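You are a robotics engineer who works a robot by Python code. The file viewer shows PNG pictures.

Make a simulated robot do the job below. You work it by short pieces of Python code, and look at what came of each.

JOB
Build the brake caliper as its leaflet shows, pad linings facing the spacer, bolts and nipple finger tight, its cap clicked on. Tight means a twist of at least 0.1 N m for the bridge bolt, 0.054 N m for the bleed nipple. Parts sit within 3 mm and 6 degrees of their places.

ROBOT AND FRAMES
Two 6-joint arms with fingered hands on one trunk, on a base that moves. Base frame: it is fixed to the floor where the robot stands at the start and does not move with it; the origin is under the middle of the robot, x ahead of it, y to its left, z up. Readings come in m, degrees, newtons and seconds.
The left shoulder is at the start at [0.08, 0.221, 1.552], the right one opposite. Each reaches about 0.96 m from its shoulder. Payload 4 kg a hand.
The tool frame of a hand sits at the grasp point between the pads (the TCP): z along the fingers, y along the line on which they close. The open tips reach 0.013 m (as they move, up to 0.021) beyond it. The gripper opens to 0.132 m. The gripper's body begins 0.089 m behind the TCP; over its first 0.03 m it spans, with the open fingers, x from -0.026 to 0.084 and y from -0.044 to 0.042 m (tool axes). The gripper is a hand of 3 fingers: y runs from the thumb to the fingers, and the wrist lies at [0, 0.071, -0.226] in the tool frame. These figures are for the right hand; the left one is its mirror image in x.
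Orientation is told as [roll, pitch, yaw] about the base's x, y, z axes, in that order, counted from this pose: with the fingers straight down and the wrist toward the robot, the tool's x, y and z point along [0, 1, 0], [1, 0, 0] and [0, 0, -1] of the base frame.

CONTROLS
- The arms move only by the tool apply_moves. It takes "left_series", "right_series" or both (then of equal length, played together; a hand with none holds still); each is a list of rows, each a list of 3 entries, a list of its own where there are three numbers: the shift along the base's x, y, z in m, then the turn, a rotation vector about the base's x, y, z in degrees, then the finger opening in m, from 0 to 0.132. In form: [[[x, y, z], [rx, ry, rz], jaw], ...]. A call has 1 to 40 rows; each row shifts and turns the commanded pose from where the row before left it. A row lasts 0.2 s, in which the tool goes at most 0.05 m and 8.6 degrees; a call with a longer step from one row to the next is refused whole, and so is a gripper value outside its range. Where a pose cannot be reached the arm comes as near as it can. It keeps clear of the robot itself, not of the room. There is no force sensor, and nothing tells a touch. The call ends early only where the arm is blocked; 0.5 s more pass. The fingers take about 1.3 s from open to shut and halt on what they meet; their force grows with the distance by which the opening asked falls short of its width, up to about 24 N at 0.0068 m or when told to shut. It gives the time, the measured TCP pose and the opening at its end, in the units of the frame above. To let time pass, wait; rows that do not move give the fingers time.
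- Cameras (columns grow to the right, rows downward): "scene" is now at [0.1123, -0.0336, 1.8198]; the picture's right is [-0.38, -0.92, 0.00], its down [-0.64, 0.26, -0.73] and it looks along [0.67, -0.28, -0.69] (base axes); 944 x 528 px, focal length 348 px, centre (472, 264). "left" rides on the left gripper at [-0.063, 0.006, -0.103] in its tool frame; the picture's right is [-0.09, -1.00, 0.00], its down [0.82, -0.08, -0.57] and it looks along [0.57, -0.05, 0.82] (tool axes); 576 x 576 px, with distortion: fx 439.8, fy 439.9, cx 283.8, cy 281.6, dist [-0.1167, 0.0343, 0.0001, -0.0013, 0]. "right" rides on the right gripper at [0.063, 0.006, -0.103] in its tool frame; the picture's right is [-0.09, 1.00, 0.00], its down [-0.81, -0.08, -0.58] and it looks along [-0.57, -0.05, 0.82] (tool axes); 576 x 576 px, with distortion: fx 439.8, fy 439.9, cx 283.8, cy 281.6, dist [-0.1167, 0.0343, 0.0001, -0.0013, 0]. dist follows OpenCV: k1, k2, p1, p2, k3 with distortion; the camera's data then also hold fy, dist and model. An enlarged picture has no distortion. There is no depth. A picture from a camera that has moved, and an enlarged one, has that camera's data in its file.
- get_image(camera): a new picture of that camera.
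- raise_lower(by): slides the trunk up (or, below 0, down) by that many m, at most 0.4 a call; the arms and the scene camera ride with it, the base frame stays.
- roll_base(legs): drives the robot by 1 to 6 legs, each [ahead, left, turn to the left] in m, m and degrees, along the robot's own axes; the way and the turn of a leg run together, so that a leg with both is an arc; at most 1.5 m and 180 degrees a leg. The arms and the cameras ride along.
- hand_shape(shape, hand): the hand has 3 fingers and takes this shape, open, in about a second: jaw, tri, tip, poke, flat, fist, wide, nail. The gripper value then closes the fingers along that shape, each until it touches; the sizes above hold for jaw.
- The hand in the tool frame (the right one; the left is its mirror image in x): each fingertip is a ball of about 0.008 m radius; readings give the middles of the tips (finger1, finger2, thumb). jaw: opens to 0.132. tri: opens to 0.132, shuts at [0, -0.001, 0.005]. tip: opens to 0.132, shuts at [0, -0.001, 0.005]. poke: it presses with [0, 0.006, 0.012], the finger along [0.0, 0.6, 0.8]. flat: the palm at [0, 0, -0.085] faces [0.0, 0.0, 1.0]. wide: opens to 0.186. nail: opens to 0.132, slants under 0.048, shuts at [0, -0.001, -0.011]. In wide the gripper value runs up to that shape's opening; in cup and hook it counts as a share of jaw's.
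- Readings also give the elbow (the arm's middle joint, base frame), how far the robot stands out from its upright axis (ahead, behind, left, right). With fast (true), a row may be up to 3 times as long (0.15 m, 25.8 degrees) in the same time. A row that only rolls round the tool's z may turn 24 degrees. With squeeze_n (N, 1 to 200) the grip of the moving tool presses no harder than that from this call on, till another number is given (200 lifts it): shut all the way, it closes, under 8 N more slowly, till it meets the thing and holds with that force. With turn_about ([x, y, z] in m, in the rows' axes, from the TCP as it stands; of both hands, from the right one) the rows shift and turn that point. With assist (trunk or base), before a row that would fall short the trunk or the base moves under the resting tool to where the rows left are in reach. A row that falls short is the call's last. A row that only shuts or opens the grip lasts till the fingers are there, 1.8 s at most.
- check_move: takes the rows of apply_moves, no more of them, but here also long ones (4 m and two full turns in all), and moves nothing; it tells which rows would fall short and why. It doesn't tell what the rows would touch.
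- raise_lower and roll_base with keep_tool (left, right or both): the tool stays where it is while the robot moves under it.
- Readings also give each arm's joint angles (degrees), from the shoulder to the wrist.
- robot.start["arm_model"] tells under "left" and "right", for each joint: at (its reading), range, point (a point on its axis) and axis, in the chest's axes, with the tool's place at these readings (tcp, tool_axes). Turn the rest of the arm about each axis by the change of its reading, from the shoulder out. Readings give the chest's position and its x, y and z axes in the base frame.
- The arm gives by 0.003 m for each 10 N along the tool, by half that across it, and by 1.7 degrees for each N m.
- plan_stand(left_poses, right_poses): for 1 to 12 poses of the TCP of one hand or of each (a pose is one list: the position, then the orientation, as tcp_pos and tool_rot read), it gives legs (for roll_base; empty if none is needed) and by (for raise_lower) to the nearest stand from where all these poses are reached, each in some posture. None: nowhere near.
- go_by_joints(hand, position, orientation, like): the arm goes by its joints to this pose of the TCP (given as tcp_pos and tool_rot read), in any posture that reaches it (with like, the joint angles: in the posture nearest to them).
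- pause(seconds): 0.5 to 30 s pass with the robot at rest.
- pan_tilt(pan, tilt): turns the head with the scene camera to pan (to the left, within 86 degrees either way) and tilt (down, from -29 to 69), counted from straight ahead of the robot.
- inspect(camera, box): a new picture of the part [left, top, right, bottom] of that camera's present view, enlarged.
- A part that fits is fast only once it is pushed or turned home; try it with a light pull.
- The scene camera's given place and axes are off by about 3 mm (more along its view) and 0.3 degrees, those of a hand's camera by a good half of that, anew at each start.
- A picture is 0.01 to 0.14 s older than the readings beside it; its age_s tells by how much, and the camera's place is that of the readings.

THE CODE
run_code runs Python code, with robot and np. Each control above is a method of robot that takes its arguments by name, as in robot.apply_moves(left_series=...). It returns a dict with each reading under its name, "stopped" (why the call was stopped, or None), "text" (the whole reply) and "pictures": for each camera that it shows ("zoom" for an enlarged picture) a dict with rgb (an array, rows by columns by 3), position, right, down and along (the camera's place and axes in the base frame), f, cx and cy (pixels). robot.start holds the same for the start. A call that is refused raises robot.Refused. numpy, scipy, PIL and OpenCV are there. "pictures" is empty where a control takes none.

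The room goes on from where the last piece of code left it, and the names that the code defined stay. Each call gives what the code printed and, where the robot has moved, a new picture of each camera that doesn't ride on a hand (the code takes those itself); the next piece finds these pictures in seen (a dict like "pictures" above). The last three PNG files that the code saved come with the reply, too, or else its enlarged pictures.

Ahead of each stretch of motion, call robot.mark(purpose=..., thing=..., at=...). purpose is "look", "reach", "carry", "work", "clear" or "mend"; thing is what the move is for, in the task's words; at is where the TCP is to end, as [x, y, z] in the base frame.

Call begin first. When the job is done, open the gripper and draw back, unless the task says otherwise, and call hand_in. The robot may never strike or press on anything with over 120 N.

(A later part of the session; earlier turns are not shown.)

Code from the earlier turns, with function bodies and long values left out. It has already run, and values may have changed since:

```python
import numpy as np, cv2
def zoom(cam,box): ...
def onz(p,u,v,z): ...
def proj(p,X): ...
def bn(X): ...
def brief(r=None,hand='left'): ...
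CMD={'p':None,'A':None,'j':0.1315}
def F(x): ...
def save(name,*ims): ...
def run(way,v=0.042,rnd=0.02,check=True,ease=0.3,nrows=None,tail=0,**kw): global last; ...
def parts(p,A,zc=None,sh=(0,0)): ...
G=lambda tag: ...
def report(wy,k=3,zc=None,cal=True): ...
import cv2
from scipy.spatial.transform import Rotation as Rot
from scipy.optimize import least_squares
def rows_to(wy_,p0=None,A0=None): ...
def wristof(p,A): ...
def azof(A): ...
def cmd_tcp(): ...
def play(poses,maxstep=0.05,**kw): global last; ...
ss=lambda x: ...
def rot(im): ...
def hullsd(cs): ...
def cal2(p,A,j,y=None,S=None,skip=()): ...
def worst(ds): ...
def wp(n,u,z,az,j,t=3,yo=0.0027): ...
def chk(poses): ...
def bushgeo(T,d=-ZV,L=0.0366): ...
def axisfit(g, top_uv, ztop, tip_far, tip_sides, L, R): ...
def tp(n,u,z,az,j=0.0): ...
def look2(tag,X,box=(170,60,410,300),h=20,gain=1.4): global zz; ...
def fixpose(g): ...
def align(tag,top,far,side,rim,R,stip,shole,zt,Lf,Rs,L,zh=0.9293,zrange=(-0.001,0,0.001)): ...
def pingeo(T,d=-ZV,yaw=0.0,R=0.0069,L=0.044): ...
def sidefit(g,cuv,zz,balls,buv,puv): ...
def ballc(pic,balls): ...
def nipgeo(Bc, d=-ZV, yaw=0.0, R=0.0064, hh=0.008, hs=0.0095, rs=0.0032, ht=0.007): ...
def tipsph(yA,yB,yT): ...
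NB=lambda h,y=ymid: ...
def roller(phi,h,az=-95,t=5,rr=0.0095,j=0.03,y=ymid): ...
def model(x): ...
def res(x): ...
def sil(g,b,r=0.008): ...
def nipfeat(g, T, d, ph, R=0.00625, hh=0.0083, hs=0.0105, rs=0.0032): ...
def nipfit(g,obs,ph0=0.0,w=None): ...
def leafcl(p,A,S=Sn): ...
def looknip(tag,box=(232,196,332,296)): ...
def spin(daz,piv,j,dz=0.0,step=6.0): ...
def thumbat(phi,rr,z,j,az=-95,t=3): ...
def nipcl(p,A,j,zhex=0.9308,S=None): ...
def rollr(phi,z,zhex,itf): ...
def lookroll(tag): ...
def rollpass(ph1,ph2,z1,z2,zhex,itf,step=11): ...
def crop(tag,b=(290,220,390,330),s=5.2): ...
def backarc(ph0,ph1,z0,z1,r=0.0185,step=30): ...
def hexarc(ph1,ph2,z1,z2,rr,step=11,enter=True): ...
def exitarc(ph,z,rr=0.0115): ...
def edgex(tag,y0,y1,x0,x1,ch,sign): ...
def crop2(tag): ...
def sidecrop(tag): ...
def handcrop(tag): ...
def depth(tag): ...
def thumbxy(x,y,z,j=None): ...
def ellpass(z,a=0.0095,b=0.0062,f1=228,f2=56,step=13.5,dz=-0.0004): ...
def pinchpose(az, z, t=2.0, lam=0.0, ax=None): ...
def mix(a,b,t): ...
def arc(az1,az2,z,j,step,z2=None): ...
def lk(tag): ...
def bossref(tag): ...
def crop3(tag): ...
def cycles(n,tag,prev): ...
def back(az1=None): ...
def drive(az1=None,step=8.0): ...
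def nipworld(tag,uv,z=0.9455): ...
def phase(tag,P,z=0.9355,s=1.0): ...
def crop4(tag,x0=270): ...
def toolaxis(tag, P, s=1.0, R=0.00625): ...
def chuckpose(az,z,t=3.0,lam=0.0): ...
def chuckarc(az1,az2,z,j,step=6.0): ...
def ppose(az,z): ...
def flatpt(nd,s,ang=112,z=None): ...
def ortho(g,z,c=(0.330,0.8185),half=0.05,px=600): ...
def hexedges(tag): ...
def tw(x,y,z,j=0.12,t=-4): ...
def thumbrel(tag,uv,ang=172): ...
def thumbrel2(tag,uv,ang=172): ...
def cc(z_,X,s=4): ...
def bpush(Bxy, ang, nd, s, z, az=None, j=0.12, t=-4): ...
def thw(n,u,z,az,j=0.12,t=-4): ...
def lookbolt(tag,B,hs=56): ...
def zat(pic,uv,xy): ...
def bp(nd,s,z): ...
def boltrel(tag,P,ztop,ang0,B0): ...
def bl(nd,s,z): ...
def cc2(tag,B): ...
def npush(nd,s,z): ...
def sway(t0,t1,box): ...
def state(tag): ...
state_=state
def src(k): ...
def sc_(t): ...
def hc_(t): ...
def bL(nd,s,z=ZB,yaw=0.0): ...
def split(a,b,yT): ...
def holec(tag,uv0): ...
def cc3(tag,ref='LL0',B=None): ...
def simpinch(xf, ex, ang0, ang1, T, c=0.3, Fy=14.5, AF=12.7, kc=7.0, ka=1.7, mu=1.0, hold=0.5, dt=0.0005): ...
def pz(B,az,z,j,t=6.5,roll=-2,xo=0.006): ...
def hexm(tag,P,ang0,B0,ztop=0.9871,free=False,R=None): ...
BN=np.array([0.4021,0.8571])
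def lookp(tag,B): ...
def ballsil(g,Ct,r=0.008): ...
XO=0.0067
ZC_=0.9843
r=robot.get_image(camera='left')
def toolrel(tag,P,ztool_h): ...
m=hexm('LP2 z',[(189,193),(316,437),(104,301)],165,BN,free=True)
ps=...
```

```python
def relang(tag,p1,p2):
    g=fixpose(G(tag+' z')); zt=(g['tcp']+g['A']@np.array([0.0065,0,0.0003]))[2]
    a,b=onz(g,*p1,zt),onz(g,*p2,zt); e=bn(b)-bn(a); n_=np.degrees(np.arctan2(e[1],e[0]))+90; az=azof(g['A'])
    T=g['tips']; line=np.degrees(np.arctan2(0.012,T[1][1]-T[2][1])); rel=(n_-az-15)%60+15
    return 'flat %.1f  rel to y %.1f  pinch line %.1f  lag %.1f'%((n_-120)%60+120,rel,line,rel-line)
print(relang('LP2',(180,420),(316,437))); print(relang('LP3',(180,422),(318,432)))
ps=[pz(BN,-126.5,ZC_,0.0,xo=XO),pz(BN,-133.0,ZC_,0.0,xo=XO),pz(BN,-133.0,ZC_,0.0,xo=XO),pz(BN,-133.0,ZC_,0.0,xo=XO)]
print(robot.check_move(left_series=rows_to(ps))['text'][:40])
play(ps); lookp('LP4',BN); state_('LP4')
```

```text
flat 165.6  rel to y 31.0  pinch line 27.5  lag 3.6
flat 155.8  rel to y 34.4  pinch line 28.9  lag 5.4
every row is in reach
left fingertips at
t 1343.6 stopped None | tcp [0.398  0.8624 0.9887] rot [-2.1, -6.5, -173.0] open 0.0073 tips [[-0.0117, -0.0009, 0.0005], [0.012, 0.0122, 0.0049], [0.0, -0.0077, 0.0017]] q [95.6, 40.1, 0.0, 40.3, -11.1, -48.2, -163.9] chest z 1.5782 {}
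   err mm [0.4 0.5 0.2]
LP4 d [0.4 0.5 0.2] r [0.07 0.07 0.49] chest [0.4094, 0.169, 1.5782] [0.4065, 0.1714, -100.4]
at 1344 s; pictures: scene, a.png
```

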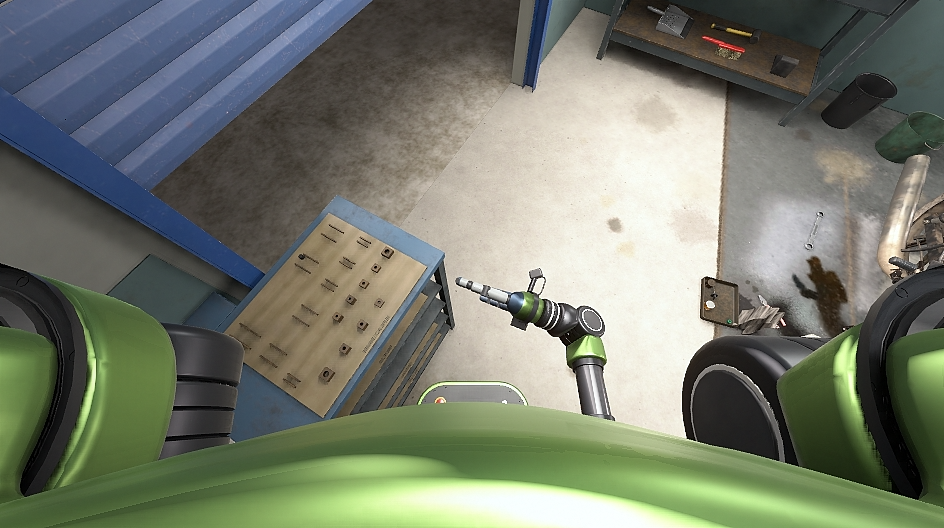

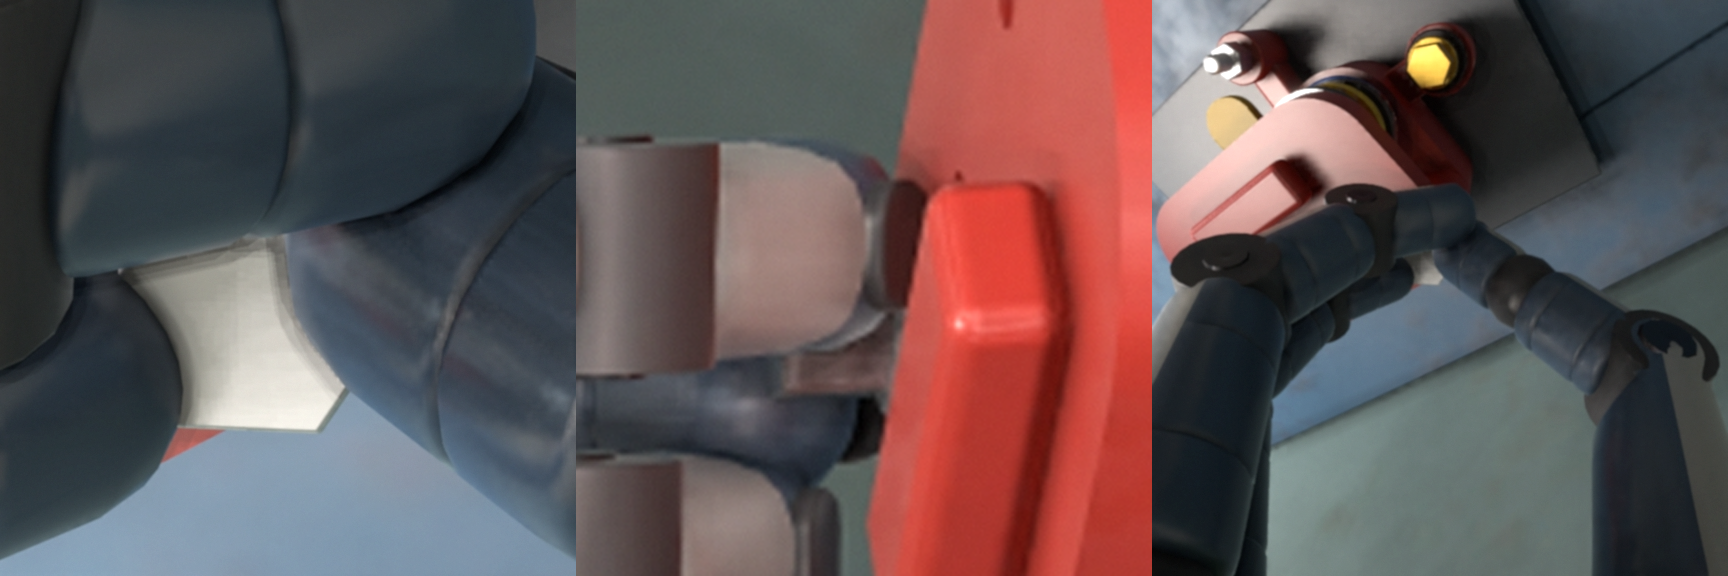

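```python
print(relang('LP4',(180,426),(319,431)))
def shots(boxes): return [zoom('left',list(b)) for b in boxes]
def shift2(a,b,m=70):
    a=cv2.GaussianBlur(cv2.cvtColor(a,cv2.COLOR_RGB2GRAY).astype(np.float32),(0,0),1.2); b=cv2.GaussianBlur(cv2.cvtColor(b,cv2.COLOR_RGB2GRAY).astype(np.float32),(0,0),1.2)
    r=cv2.matchTemplate(b,a[m:-m,m:-m],cv2.TM_CCOEFF_NORMED); iy,ix=np.unravel_index(r.argmax(),r.shape)
    sub=lambda v,i: 0 if i<=0 or i>=len(v)-1 else 0.5*(v[i-1]-v[i+1])/(v[i-1]-2*v[i]+v[i+1])
    return np.array([ix+sub(r[iy],ix)-m,iy+sub(r[:,ix],iy)-m]),float(r.max())
def motion(S0,S1,zs,prior=True):
    g0=fixpose(dict(S0[0])); piv=g0['tcp']; Xs=[onz(s,288,288,z) for s,z in zip(S0,zs)]; sh=[shift2(a['rgb'],b['rgb']) for a,b in zip(S0,S1)]
    def res(x):
        R_=Rot.from_rotvec(x[3:],degrees=True).as_matrix(); o=[]
        for s,X,(d,_) in zip(S0,Xs,sh): o+=list(proj(s,piv+R_.T@(X-piv-x[:3]/1000))-proj(s,X)-d)
        return np.r_[np.array(o)/0.4,x[3:5]/0.15]
    r=least_squares(res,np.zeros(6)); C=np.sqrt(np.diag(np.linalg.inv(r.jac.T@r.jac)))
    return 'move tool xyz mm',np.round(g0['A'].T@r.x[:3],2),'rot deg',np.round(r.x[3:],3),'sd yaw',round(C[5],3),'res',round(float(np.abs(r.fun).max()*0.4),2),[round(s[1],2) for s in sh]
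BX=[(40,25,110,95),(245,27,315,97),(410,135,480,205),(95,150,165,220),(60,90,130,160)]; ZS=[0.94,0.955,0.905,0.98,0.954]
S0=shots(BX)
robot.mark(purpose='work',thing='bridge bolt',at=F(pz(BN,-95,ZC_,0,xo=XO)[0]))
play([pz(BN,-133.0,ZC_,0.018,xo=XO)]*2); S1=shots(BX); lookp('LP5',BN); state_('LP5')
print(motion(S0,S1,ZS))
save('b.png',*[cv2.resize(s['rgb'],(288,288)) for s in S0])
```

```text
flat 144.5  rel to y 37.0  pinch line 31.1  lag 5.9
t 1345.3 stopped None | tcp [0.3978 0.8625 0.9888] rot [-2.1, -6.5, -173.1] open 0.0198 tips [[-0.0114, 0.0165, 0.0037], [0.012, 0.0172, 0.0049], [0.0002, -0.0173, 0.0048]] q [95.6, 40.1, 0.0, 40.3, -10.9, -48.2, -164.1] chest z 1.5782 {}
   err mm [0.2 0.6 0.3]
LP5 d [0.2 0.6 0.3] r [0.07 0.07 0.39] chest [0.4089, 0.1691, 1.5782] [0.4065, 0.1714, -100.4]
('move tool xyz mm', array([-0.17,  0.55,  0.42]), 'rot deg', array([-0.09 ,  0.056, -0.173]), 'sd yaw', np.float64(0.011), 'res', 1.89, [1.0, 1.0, 1.0, 0.5, 1.0])
at 1345 s; pictures: scene, a.png, b.png
```

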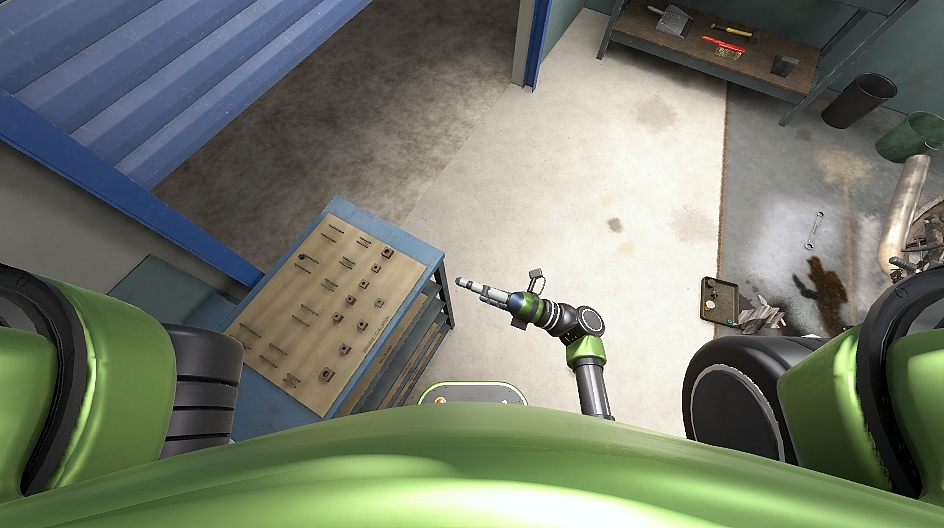

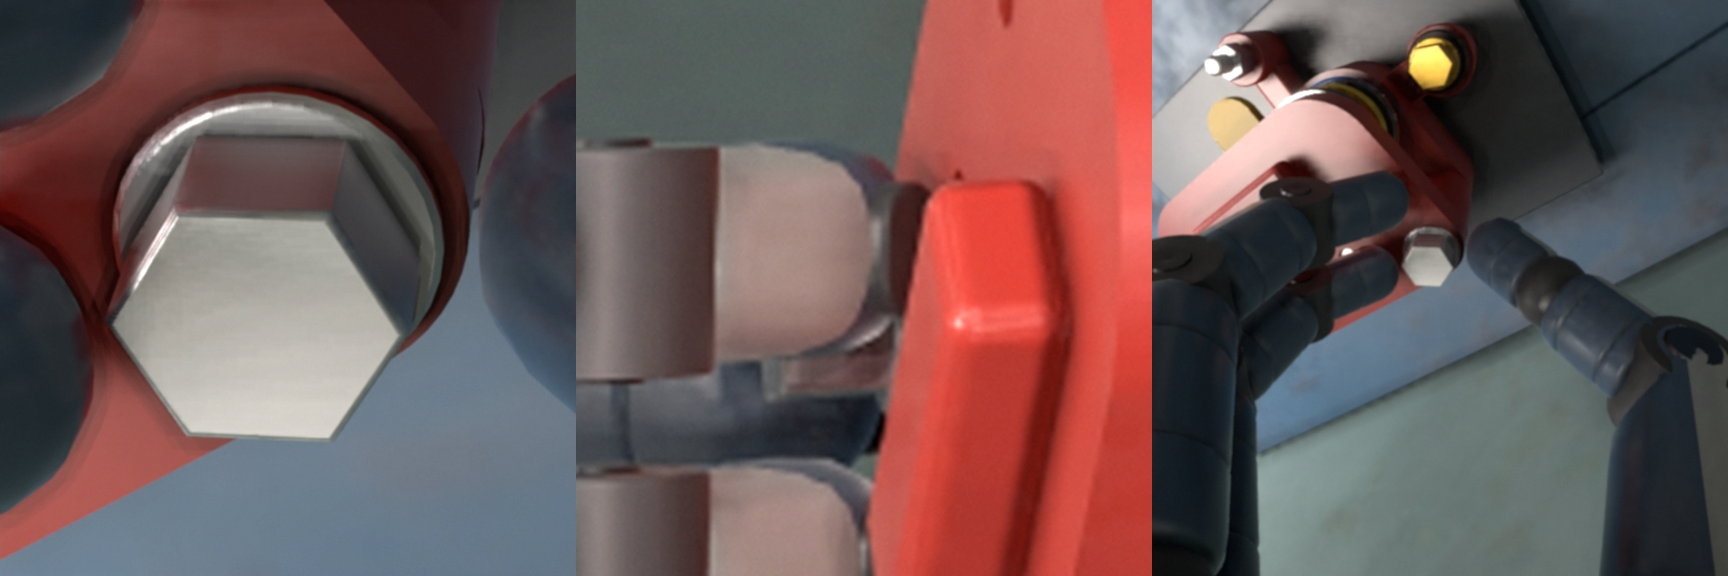

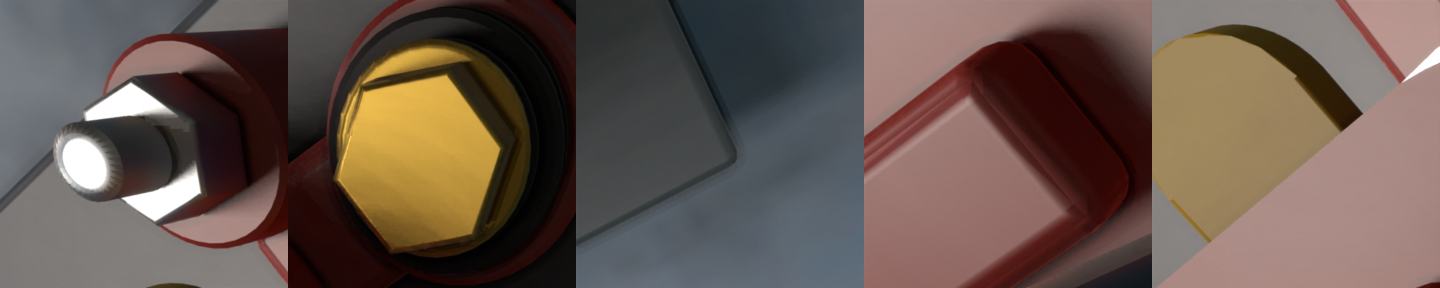

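```python
k_=[0,1,2,4]; print(motion([S0[i] for i in k_],[S1[i] for i in k_],[ZS[i] for i in k_]))
m=hexm('LP5 z',[(176,210),(109,327),(188,435),(334,440),(405,335),(331,213)],144,BN,free=True); print(m)
for az in (-70,-76,-82,-88,-94):
    print(az,[(t,zc,(lambda o:None if o is None else (int(o['D']*1000),int(o['q6'])))(parts(*pz(BN,az,ZC_,0.018,t)[:2],zc))) for t in (6.5,5) for zc in (None,1.55)],round(wristof(*pz(BN,az,ZC_,0.018)[:2])[0],3))
print(robot.check_move(left_series=rows_to([pz(BN,a,ZC_+0.002,0.019,xo=XO) for a in (-120,-100,-90,-84,-80,-76,-72)]))['text'][:400])
```

```text
('move tool xyz mm', array([-0.11,  0.64,  0.36]), 'rot deg', array([-0.011, -0.002, -0.187]), 'sd yaw', np.float64(0.011), 'res', 0.76, [1.0, 1.0, 1.0, 1.0])
{'res': 0.15, 'axis': array([0.3999, 0.8575]), 'z': 0.9872, 'flat': 144.2, 'tool': array([7.1, 1.6, 0.3]), 'cmdaxis': array([0.4017, 0.8559, 0.9882])}
-70 [(6.5, None, None), (6.5, 1.55, (714, 73)), (5, None, None), (5, 1.55, (713, 74))] 0.419
-76 [(6.5, None, None), (6.5, 1.55, (710, 72)), (5, None, None), (5, 1.55, (709, 72))] 0.415
-82 [(6.5, None, (720, 61)), (6.5, 1.55, (706, 70)), (5, None, (718, 62)), (5, 1.55, (704, 70))] 0.41
-88 [(6.5, None, (716, 60)), (6.5, 1.55, (702, 67)), (5, None, (714, 61)), (5, 1.55, (700, 68))] 0.406
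-94 [(6.5, None, (713, 58)), (6.5, 1.55, (699, 65)), (5, None, (710, 59)), (5, 1.55, (696, 65))] 0.401
left hand would fall short: row 6, 7 (row 6: the arm is stretched; short by 0.001 m and 4.0 degrees; the last pose is in reach with the trunk moved by -0.15 m; with assist the robot looks for a place from which the rows are in reach)
left fingertips at the last pose, as now bent (base frame): [[1.231, -0.003, 0.989], [1.253, -0.013, 0.987], [1.255, 0.024, 0.984]]
at 1345 s; pictures: scene
```

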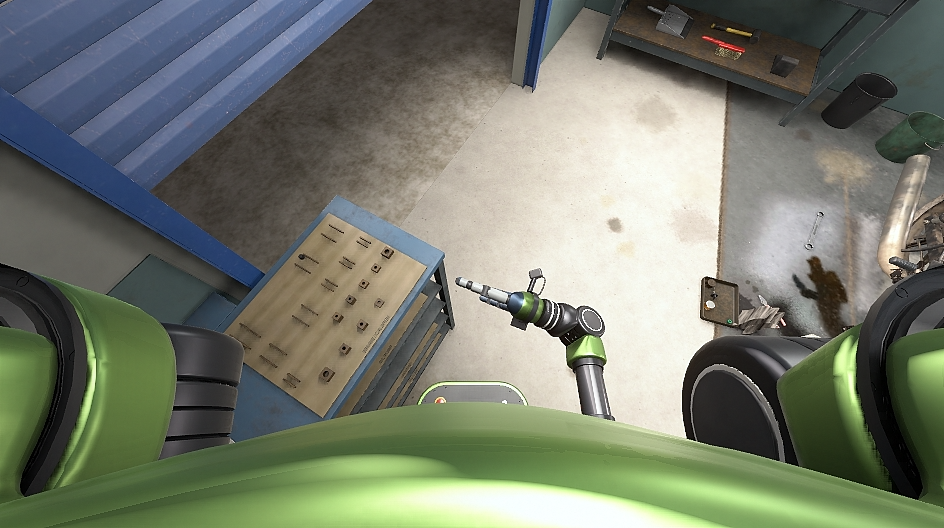

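```python
BN=np.array([0.4018,0.8560]); XO=0.0065
play([pz(BN,a,z,0.019,xo=XO) for a,z in [(-129,0.9875),(-121,0.990),(-113,0.991),(-105,0.991),(-100,0.991)]])
last=robot.raise_lower(by=-0.03,keep_tool='left'); brief()
r_=cmd_tcp(); print(np.round(bn(r_[0][0]),4),np.round(bn(CMD['p']),4)); CMD['p']=np.array(r_[0][0])
play([pz(BN,a,z,j,xo=XO) for a,z,j in [(-95,0.991,0.019),(-87,0.990,0.019),(-79,0.988,0.019),(-73,0.9860,0.019),(-72,0.9846,0.019),(-72,0.9846,0.019),(-72,0.9846,0.019)]])
lookp('LP6',BN); state_('LP6')
```

```text
t 1346.8 stopped None | tcp [0.3965 0.8586 0.9941] rot [-2.3, -6.4, -140.5] open 0.0203 tips [[-0.0118, 0.0179, 0.0039], [0.012, 0.0172, 0.0049], [0.0004, -0.0191, 0.0042]] q [93.5, 43.6, 0.0, 35.0, -29.6, -58.9, -123.2] chest z 1.5782 {}
   err mm [ 0.9  1.1 -1.1]
t 1348.1 stopped None | tcp [0.3962 0.8582 0.9946] rot [-2.4, -6.5, -140.5] open 0.0203 tips [[-0.0118, 0.0179, 0.0039], [0.012, 0.0172, 0.0049], [0.0004, -0.0191, 0.0042]] q [93.5, 41.2, 0.0, 44.1, -27.9, -64.9, -126.9] chest z 1.5524 {}
[0.3956 0.8576 0.9952] [0.3956 0.8576 0.9952]
t 1349.6 stopped None | tcp [0.3967 0.8555 0.9898] rot [-2.2, -6.4, -112.5] open 0.0203 tips [[-0.0118, 0.0179, 0.0039], [0.012, 0.0172, 0.0049], [0.0004, -0.0191, 0.0042]] q [92.7, 48.3, 0.0, 30.2, -34.2, -74.1, -97.2] chest z 1.5484 {}
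   err mm [1.1 1.  1. ]
LP6 d [1.1 1.  1. ] r [ 0.03  0.22 -0.02] chest [0.4109, 0.1685, 1.5484] [0.4065, 0.1714, -100.4]
at 1350 s; pictures: scene, a.png
```

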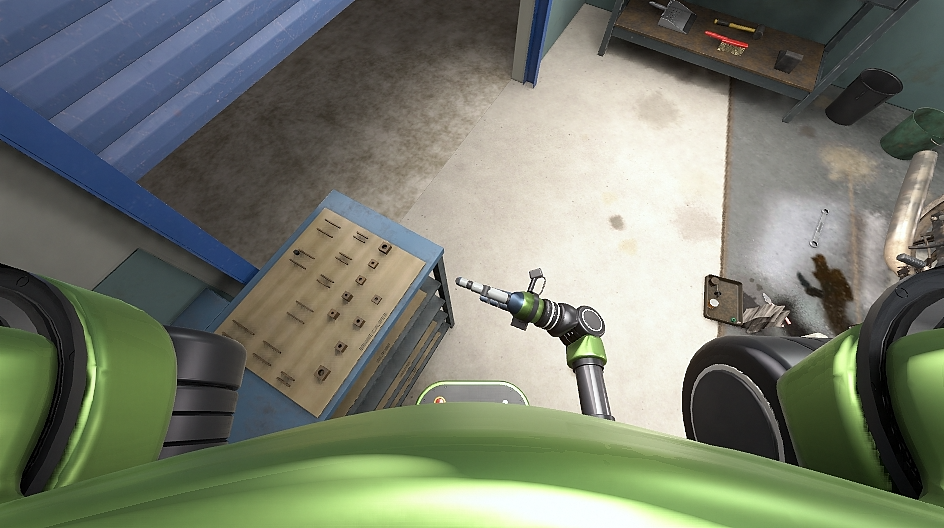

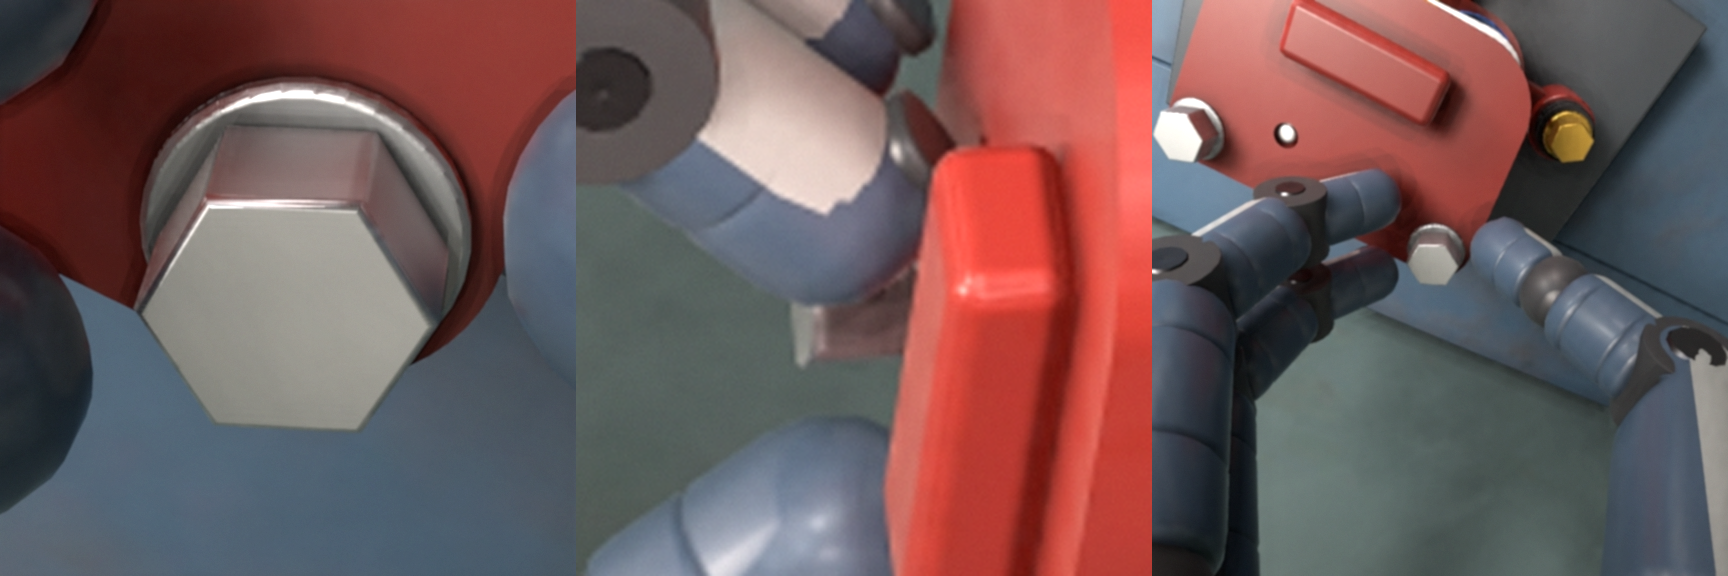

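```python
m=hexm('LP6 z',[(206,202),(138,314),(217,423),(359,430),(435,327),(363,207)],144,BN,free=True); print(m)
XO=0.0065+(0.0065-m['tool'][0]/1000); print(XO)
assert abs(XO-0.0065)<0.001
ps=[pz(BN,-72,ZC_,0.013,xo=XO),pz(BN,-72,ZC_,0.013,xo=XO),pz(BN,-72,ZC_,0.0,xo=XO),pz(BN,-72,ZC_,0.0,xo=XO),pz(BN,-72,ZC_,0.0,xo=XO)]+[pz(BN,a,ZC_,0.0,xo=XO) for a in (-75,-82,-89,-94,-96,-96,-96)]
play(ps); lookp('LP7',BN); state_('LP7')
```

```text
{'res': 0.12, 'axis': array([0.4013, 0.8542]), 'z': 0.9872, 'flat': 144.1, 'tool': array([7.3, 0.1, 1.7]), 'cmdaxis': array([0.4026, 0.8564, 0.9869])}
0.005699999999999999
t 1352.6 stopped None | tcp [0.3989 0.8591 0.9939] rot [-2.1, -6.1, -136.3] open 0.008 tips [[-0.0122, -0.001, -0.0007], [0.0124, 0.0085, 0.0042], [0.0002, -0.0052, 0.0002]] q [93.2, 42.9, 0.0, 41.2, -29.7, -65.5, -121.7] chest z 1.5484 {}
   err mm [2.5 2.  5.4]
LP7 d [2.5 2.  5.4] r [0.41 0.06 0.19] chest [0.4107, 0.1687, 1.5484] [0.4066, 0.1714, -100.4]
at 1353 s; pictures: scene, a.png
```

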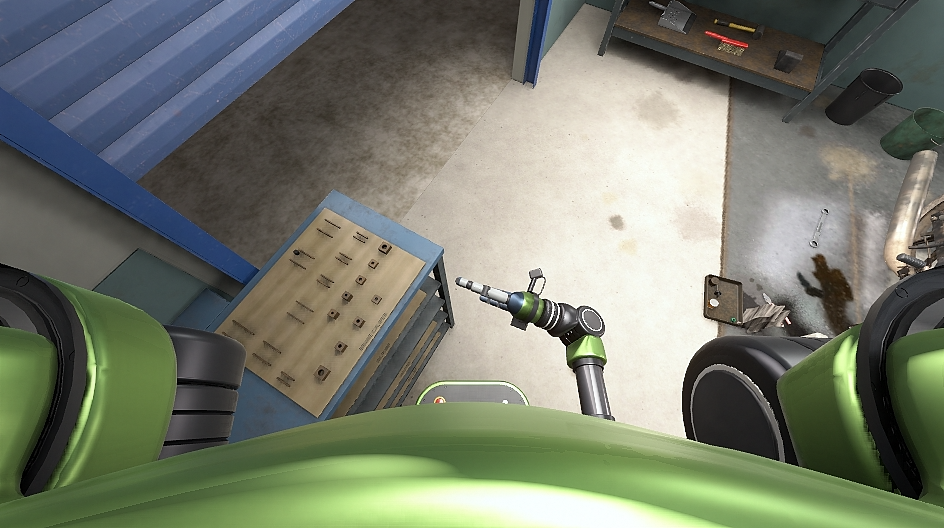

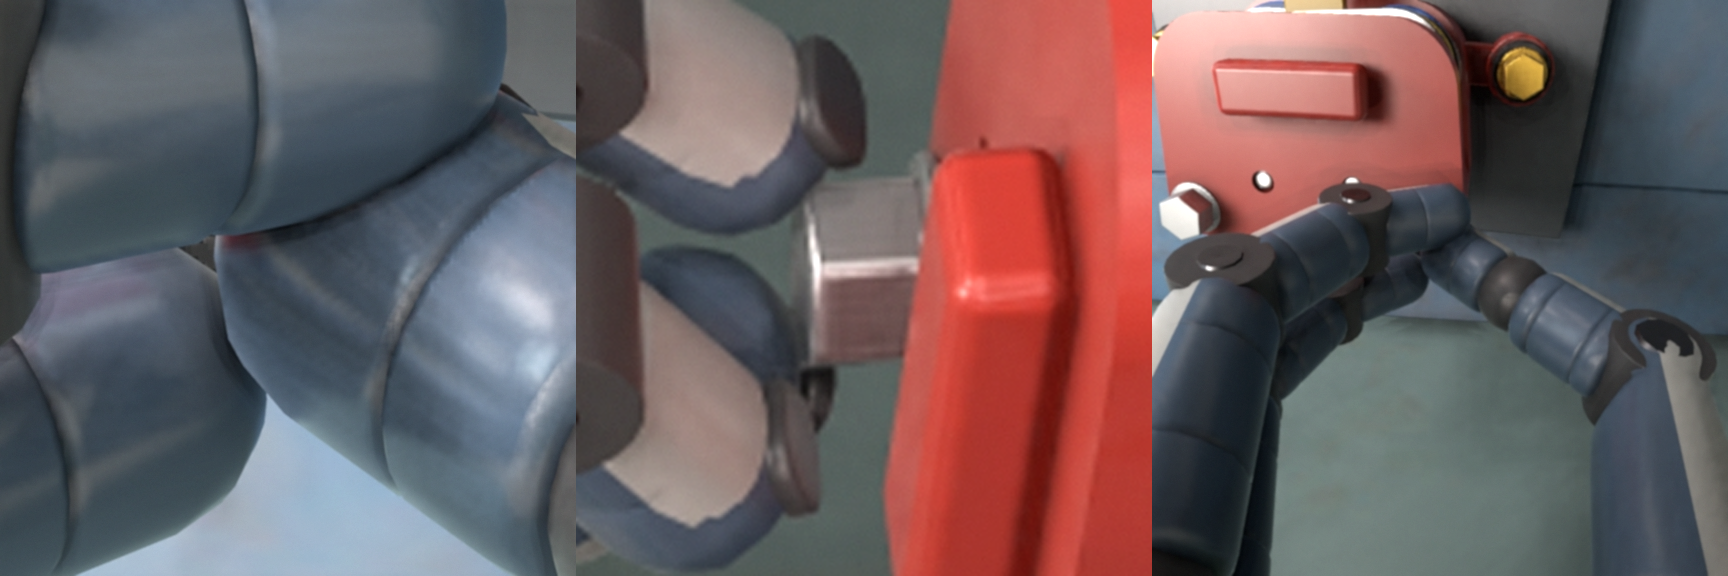

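```python
robot.mark(purpose='mend',thing='bridge bolt',at=F(pz(BN,-75,0.983,0,xo=XO)[0]))
XO=0.006; TP=8.0
def pq(B,az,z,j): return pz(B,az,z,j,t=TP,roll=-2,xo=XO)
play([pz(BN,-96,0.9885,0.006,xo=XO),pz(BN,-95,0.9925,0.014,7,xo=XO),pq(BN,-89,0.993,0.019),pq(BN,-81,0.991,0.019),pq(BN,-75,0.987,0.019),pq(BN,-74,0.9835,0.019),pq(BN,-74,0.9835,0.019),pq(BN,-74,0.9835,0.019)])
lookp('LP8',BN); state_('LP8')
```

```text
t 1354.3 stopped None | tcp [0.3966 0.8546 0.9873] rot [-2.0, -8.0, -114.5] open 0.0187 tips [[-0.0115, 0.017, 0.005], [0.012, 0.0186, 0.0049], [-0.0005, -0.0187, 0.0034]] q [93.2, 48.2, 0.0, 30.6, -32.6, -72.9, -99.8] chest z 1.5484 {}
   err mm [ 0.6 -0.3 -0.4]
LP8 d [ 0.6 -0.3 -0.4] r [-0. -0.  0.] chest [0.4107, 0.1687, 1.5484] [0.4065, 0.1714, -100.4]
at 1354 s; pictures: scene, a.png
```

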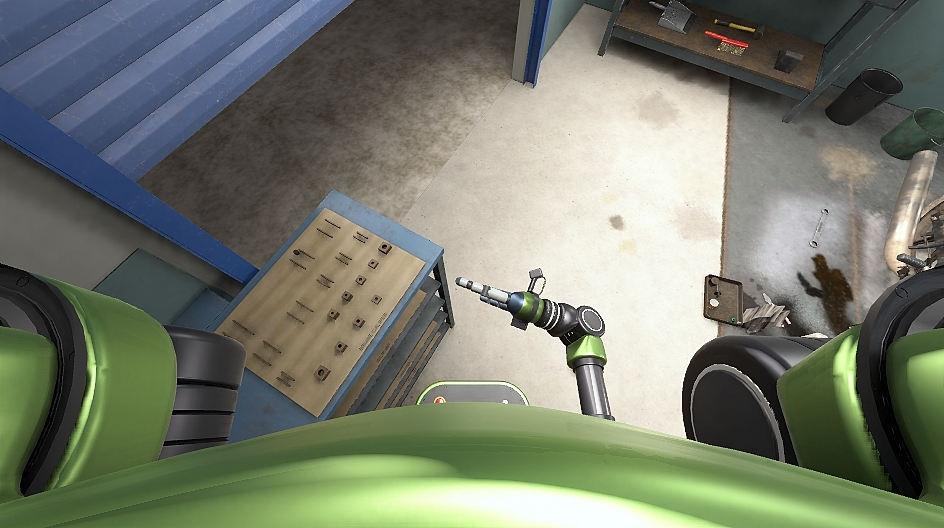

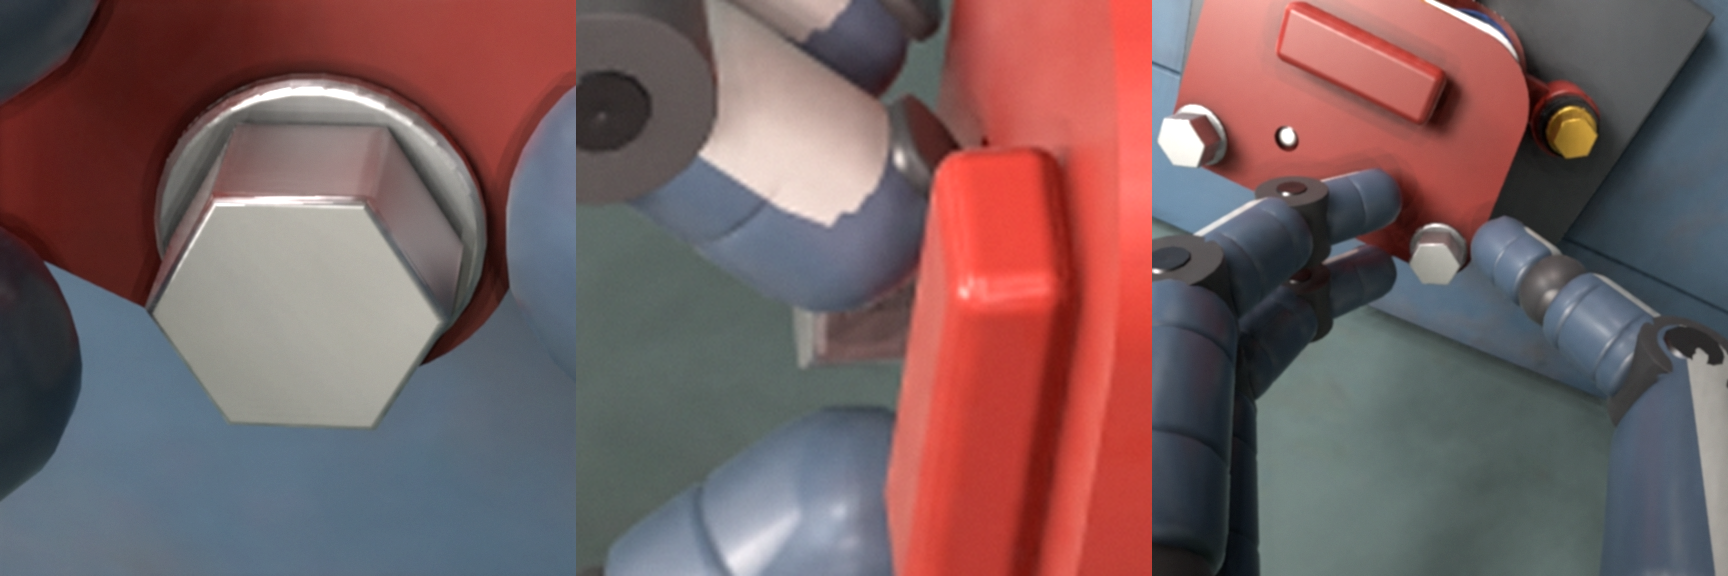

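```python
m=hexm('LP8 z',[(214,199),(149,311),(230,422),(374,428),(447,322),(372,203)],144,BN,free=True); print(m)
print(hexm('LP5 z',[(176,210),(109,327),(188,435),(334,440),(405,335),(331,213)],144,BN,free=True))
# depth from the washer-to-top and bridge features
g=fixpose(G('LP8 z')); 
for z in (0.978,0.979,0.980): print(z,hexm('LP8 z',[(235,124),(388,126),(463,243)],144,BN,ztop=z))
```

```text
{'res': 0.14, 'axis': array([0.4004, 0.8568]), 'z': 0.9873, 'flat': 143.3, 'tool': array([ 6.6, -0.4,  0.9]), 'cmdaxis': array([0.4022, 0.857 , 0.9865])}
{'res': 0.15, 'axis': array([0.3999, 0.8575]), 'z': 0.9872, 'flat': 144.2, 'tool': array([7.1, 1.6, 0.3]), 'cmdaxis': array([0.4017, 0.8559, 0.9882])}
0.978 {'res': 0.35, 'axis': array([0.401 , 0.8569]), 'z': 0.978, 'flat': 144.1, 'tool': array([ 7.5, -1.6, 10.1]), 'cmdaxis': array([0.4029, 0.857 , 0.9772])}
0.979 {'res': 0.29, 'axis': array([0.4005, 0.8568]), 'z': 0.979, 'flat': 144.1, 'tool': array([ 7. , -1.5,  9.1]), 'cmdaxis': array([0.4024, 0.857 , 0.9782])}
0.98 {'res': 0.23, 'axis': array([0.4   , 0.8567]), 'z': 0.98, 'flat': 144.1, 'tool': array([ 6.4, -1.4,  8.2]), 'cmdaxis': array([0.4019, 0.8569, 0.9792])}
at 1354 s; pictures: none, as the robot has not moved
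```

```python
ZQ=0.9820; XO=0.0061
robot.mark(purpose='work',thing='bridge bolt',at=F(pq(BN,-100,ZQ,0)[0]))
ps=[pq(BN,-74,0.9832,0.0125),pq(BN,-74,0.9825,0.0125),pq(BN,-74,ZQ,0.0125),pq(BN,-74,ZQ,0.0),pq(BN,-74,ZQ,0.0)]+[pq(BN,a,ZQ,0.0) for a in (-77,-82,-84,-84,-84)]
play(ps); lookp('LP9',BN); state_('LP9')
```

```text
t 1357.2 stopped None | tcp [0.3965 0.8584 0.9865] rot [-1.9, -8.1, -124.1] open 0.0096 tips [[-0.0119, -0.0013, -0.0012], [0.0113, 0.012, 0.0043], [0.0004, -0.0103, 0.0032]] q [93.6, 46.0, 0.0, 34.6, -31.1, -69.2, -109.5] chest z 1.549 {}
   err mm [0.7 2.4 0.3]
LP9 d [0.7 2.4 0.3] r [-0.09 -0.11  0.41] chest [0.41, 0.1683, 1.549] [0.4065, 0.1714, -100.4]
at 1357 s; pictures: scene, a.png
```

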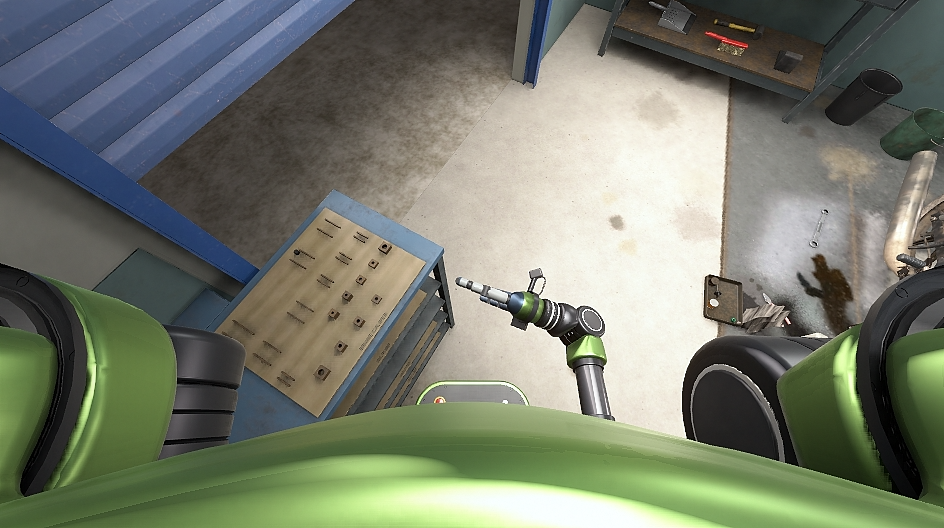

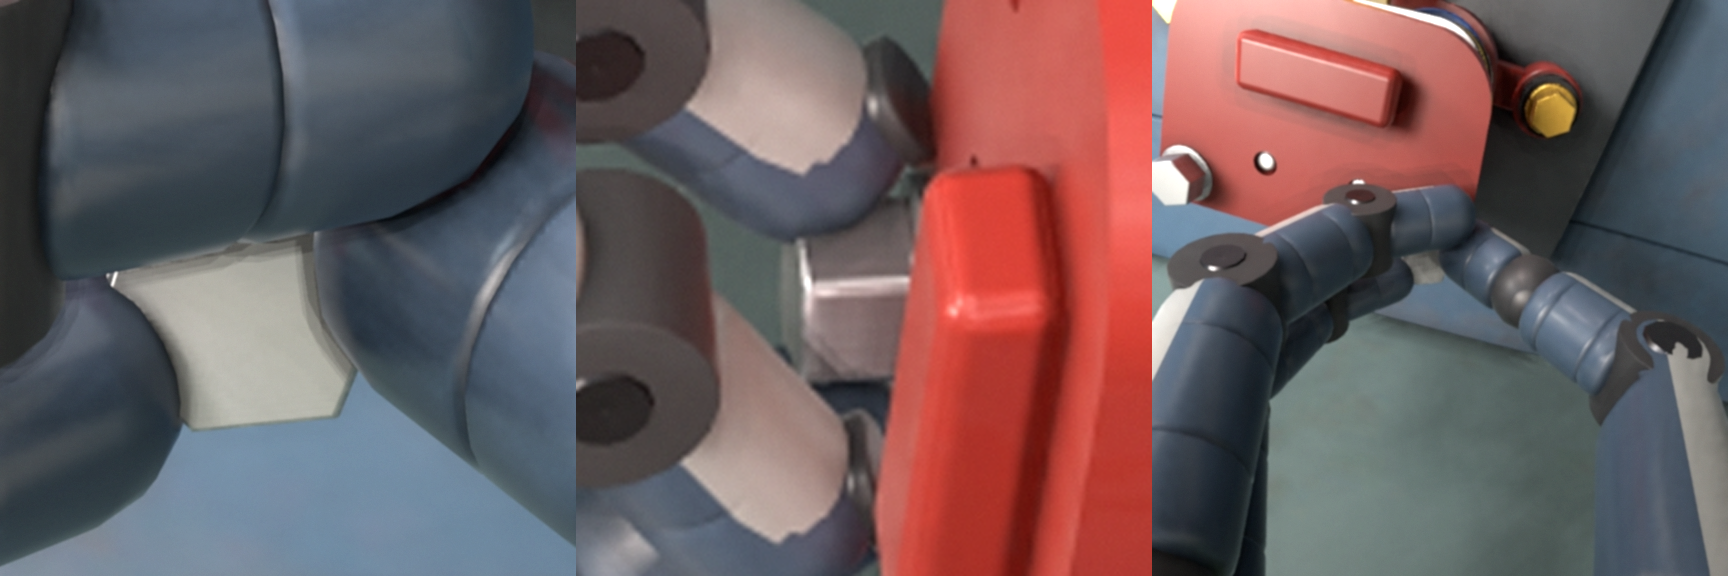

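```python
print(relang('LP9',(190,431),(338,417)))
BX=[(365,70,435,140),(60,15,130,85),(195,60,265,130),(80,128,150,198),(440,10,510,80)]; ZS=[0.955,0.98,0.98,0.976,0.905]
S0=shots(BX)
play([pq(BN,-84,ZQ,0.018)]*2); S1=shots(BX); lookp('LP10',BN); state_('LP10')
print(motion(S0,S1,ZS)); k_=[0,1,2,3]; print(motion([S0[i] for i in k_],[S1[i] for i in k_],[ZS[i] for i in k_]))
save('b.png',*[cv2.resize(s['rgb'],(288,288)) for s in S1])
```

```text
flat 143.1  rel to y 46.6  pinch line 28.3  lag 18.3
t 1358.5 stopped None | tcp [0.3958 0.8563 0.987 ] rot [-2.0, -8.0, -124.3] open 0.0169 tips [[-0.0124, 0.0021, 0.0], [0.0125, 0.0159, 0.0044], [0.0003, -0.0139, 0.0019]] q [93.5, 45.9, 0.0, 34.6, -31.1, -69.2, -109.7] chest z 1.547 {}
   err mm [0.  0.4 0.8]
LP10 d [0.  0.4 0.8] r [-0.   0.   0.2] chest [0.4105, 0.1683, 1.547] [0.4065, 0.1714, -100.4]
('move tool xyz mm', array([-0.71,  1.73,  0.46]), 'rot deg', array([-0.049, -0.086, -0.238]), 'sd yaw', np.float64(0.016), 'res', 1.57, [1.0, 1.0, 1.0, 1.0, 1.0])
('move tool xyz mm', array([-0.68,  1.78,  0.46]), 'rot deg', array([ 0.146, -0.051, -0.247]), 'sd yaw', np.float64(0.018), 'res', 0.87, [1.0, 1.0, 1.0, 1.0])
at 1359 s; pictures: scene, a.png, b.png
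```

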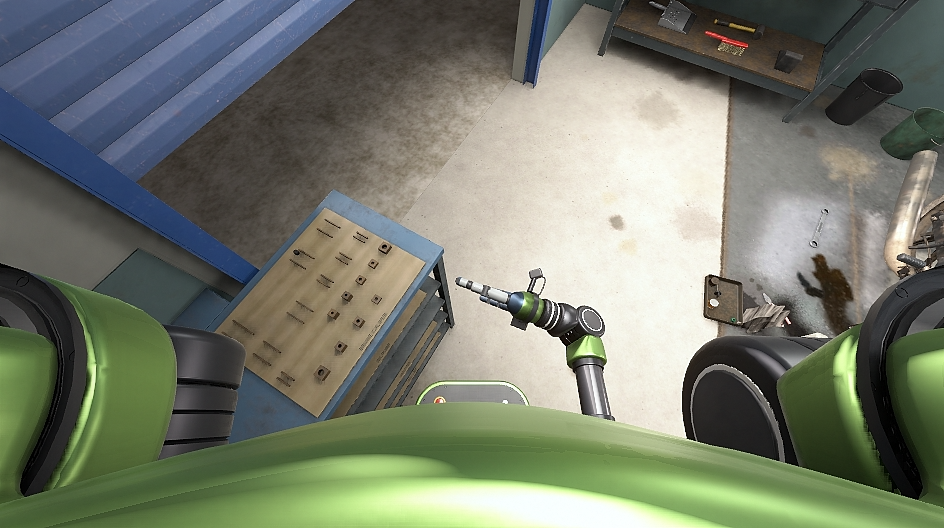

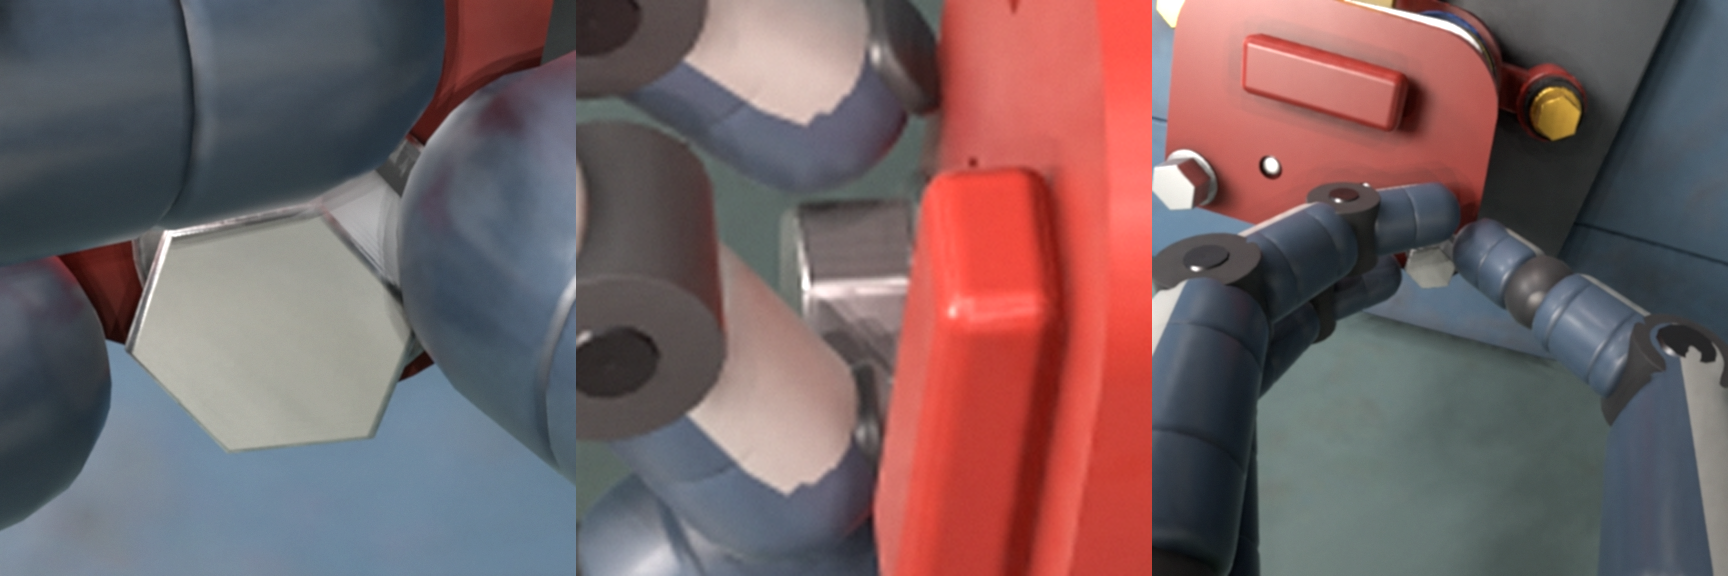

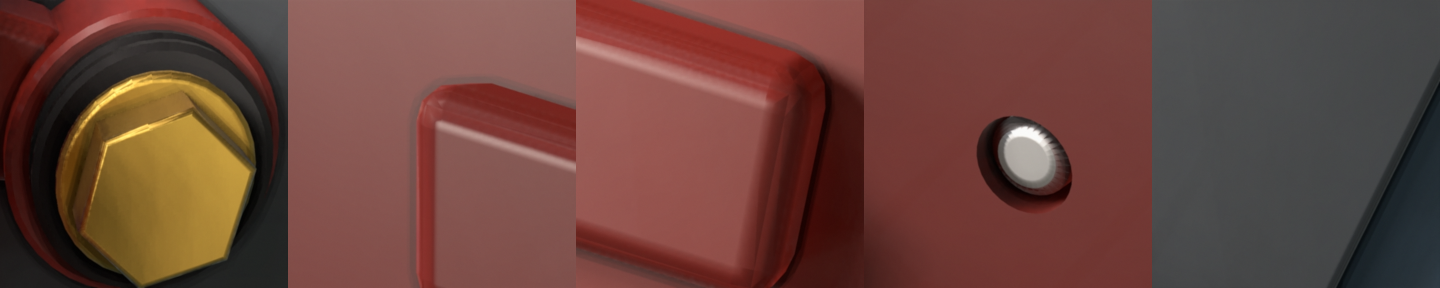

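```python
BRN=np.array([0.3970,0.7805]); XO=0.0063
way=[pq(BN,-84,0.990,0.019),pz(BN+[0,-0.006],-83,1.002,0.019,7.5,xo=XO),pz(BRN+[0,0.006],-78,1.002,0.019,7,xo=XO),pz(BRN,-77,0.993,0.019,xo=XO),pz(BRN,-77,0.9868,0.019,xo=XO)]
report(way,1,cal=False)
robot.mark(purpose='reach',thing='bridge bolt',at=F(pz(BRN,-77,0.983,0,xo=XO)[0]))
run(way,v=0.016,rnd=0.008,tail=3); lookp('RP1',BRN); state_('RP1')
```

```text
q6 [71, 75, 85, 85, 84]
D [700, 692, 663, 665, 668]
fore [68, 65, 48, 46, 44]
t 1361.0 stopped None | tcp [0.3898 0.7794 0.9927] rot [-2.3, -6.6, -117.2] open 0.019 tips [[-0.0116, 0.0171, 0.0046], [0.0119, 0.0173, 0.0055], [-0.0001, -0.0185, 0.0036]] q [86.8, 35.1, 0.0, 54.9, -33.0, -84.3, -102.7] chest z 1.547 {}
   err mm (n,u,z) [-1.1 -0.2  1.7] rows 12
RP1 d [-1.1 -0.2  1.7] r [-0.17  0.27  0.27] chest [0.4101, 0.1679, 1.547] [0.4065, 0.1714, -100.4]
at 1361 s; pictures: scene, a.png
```

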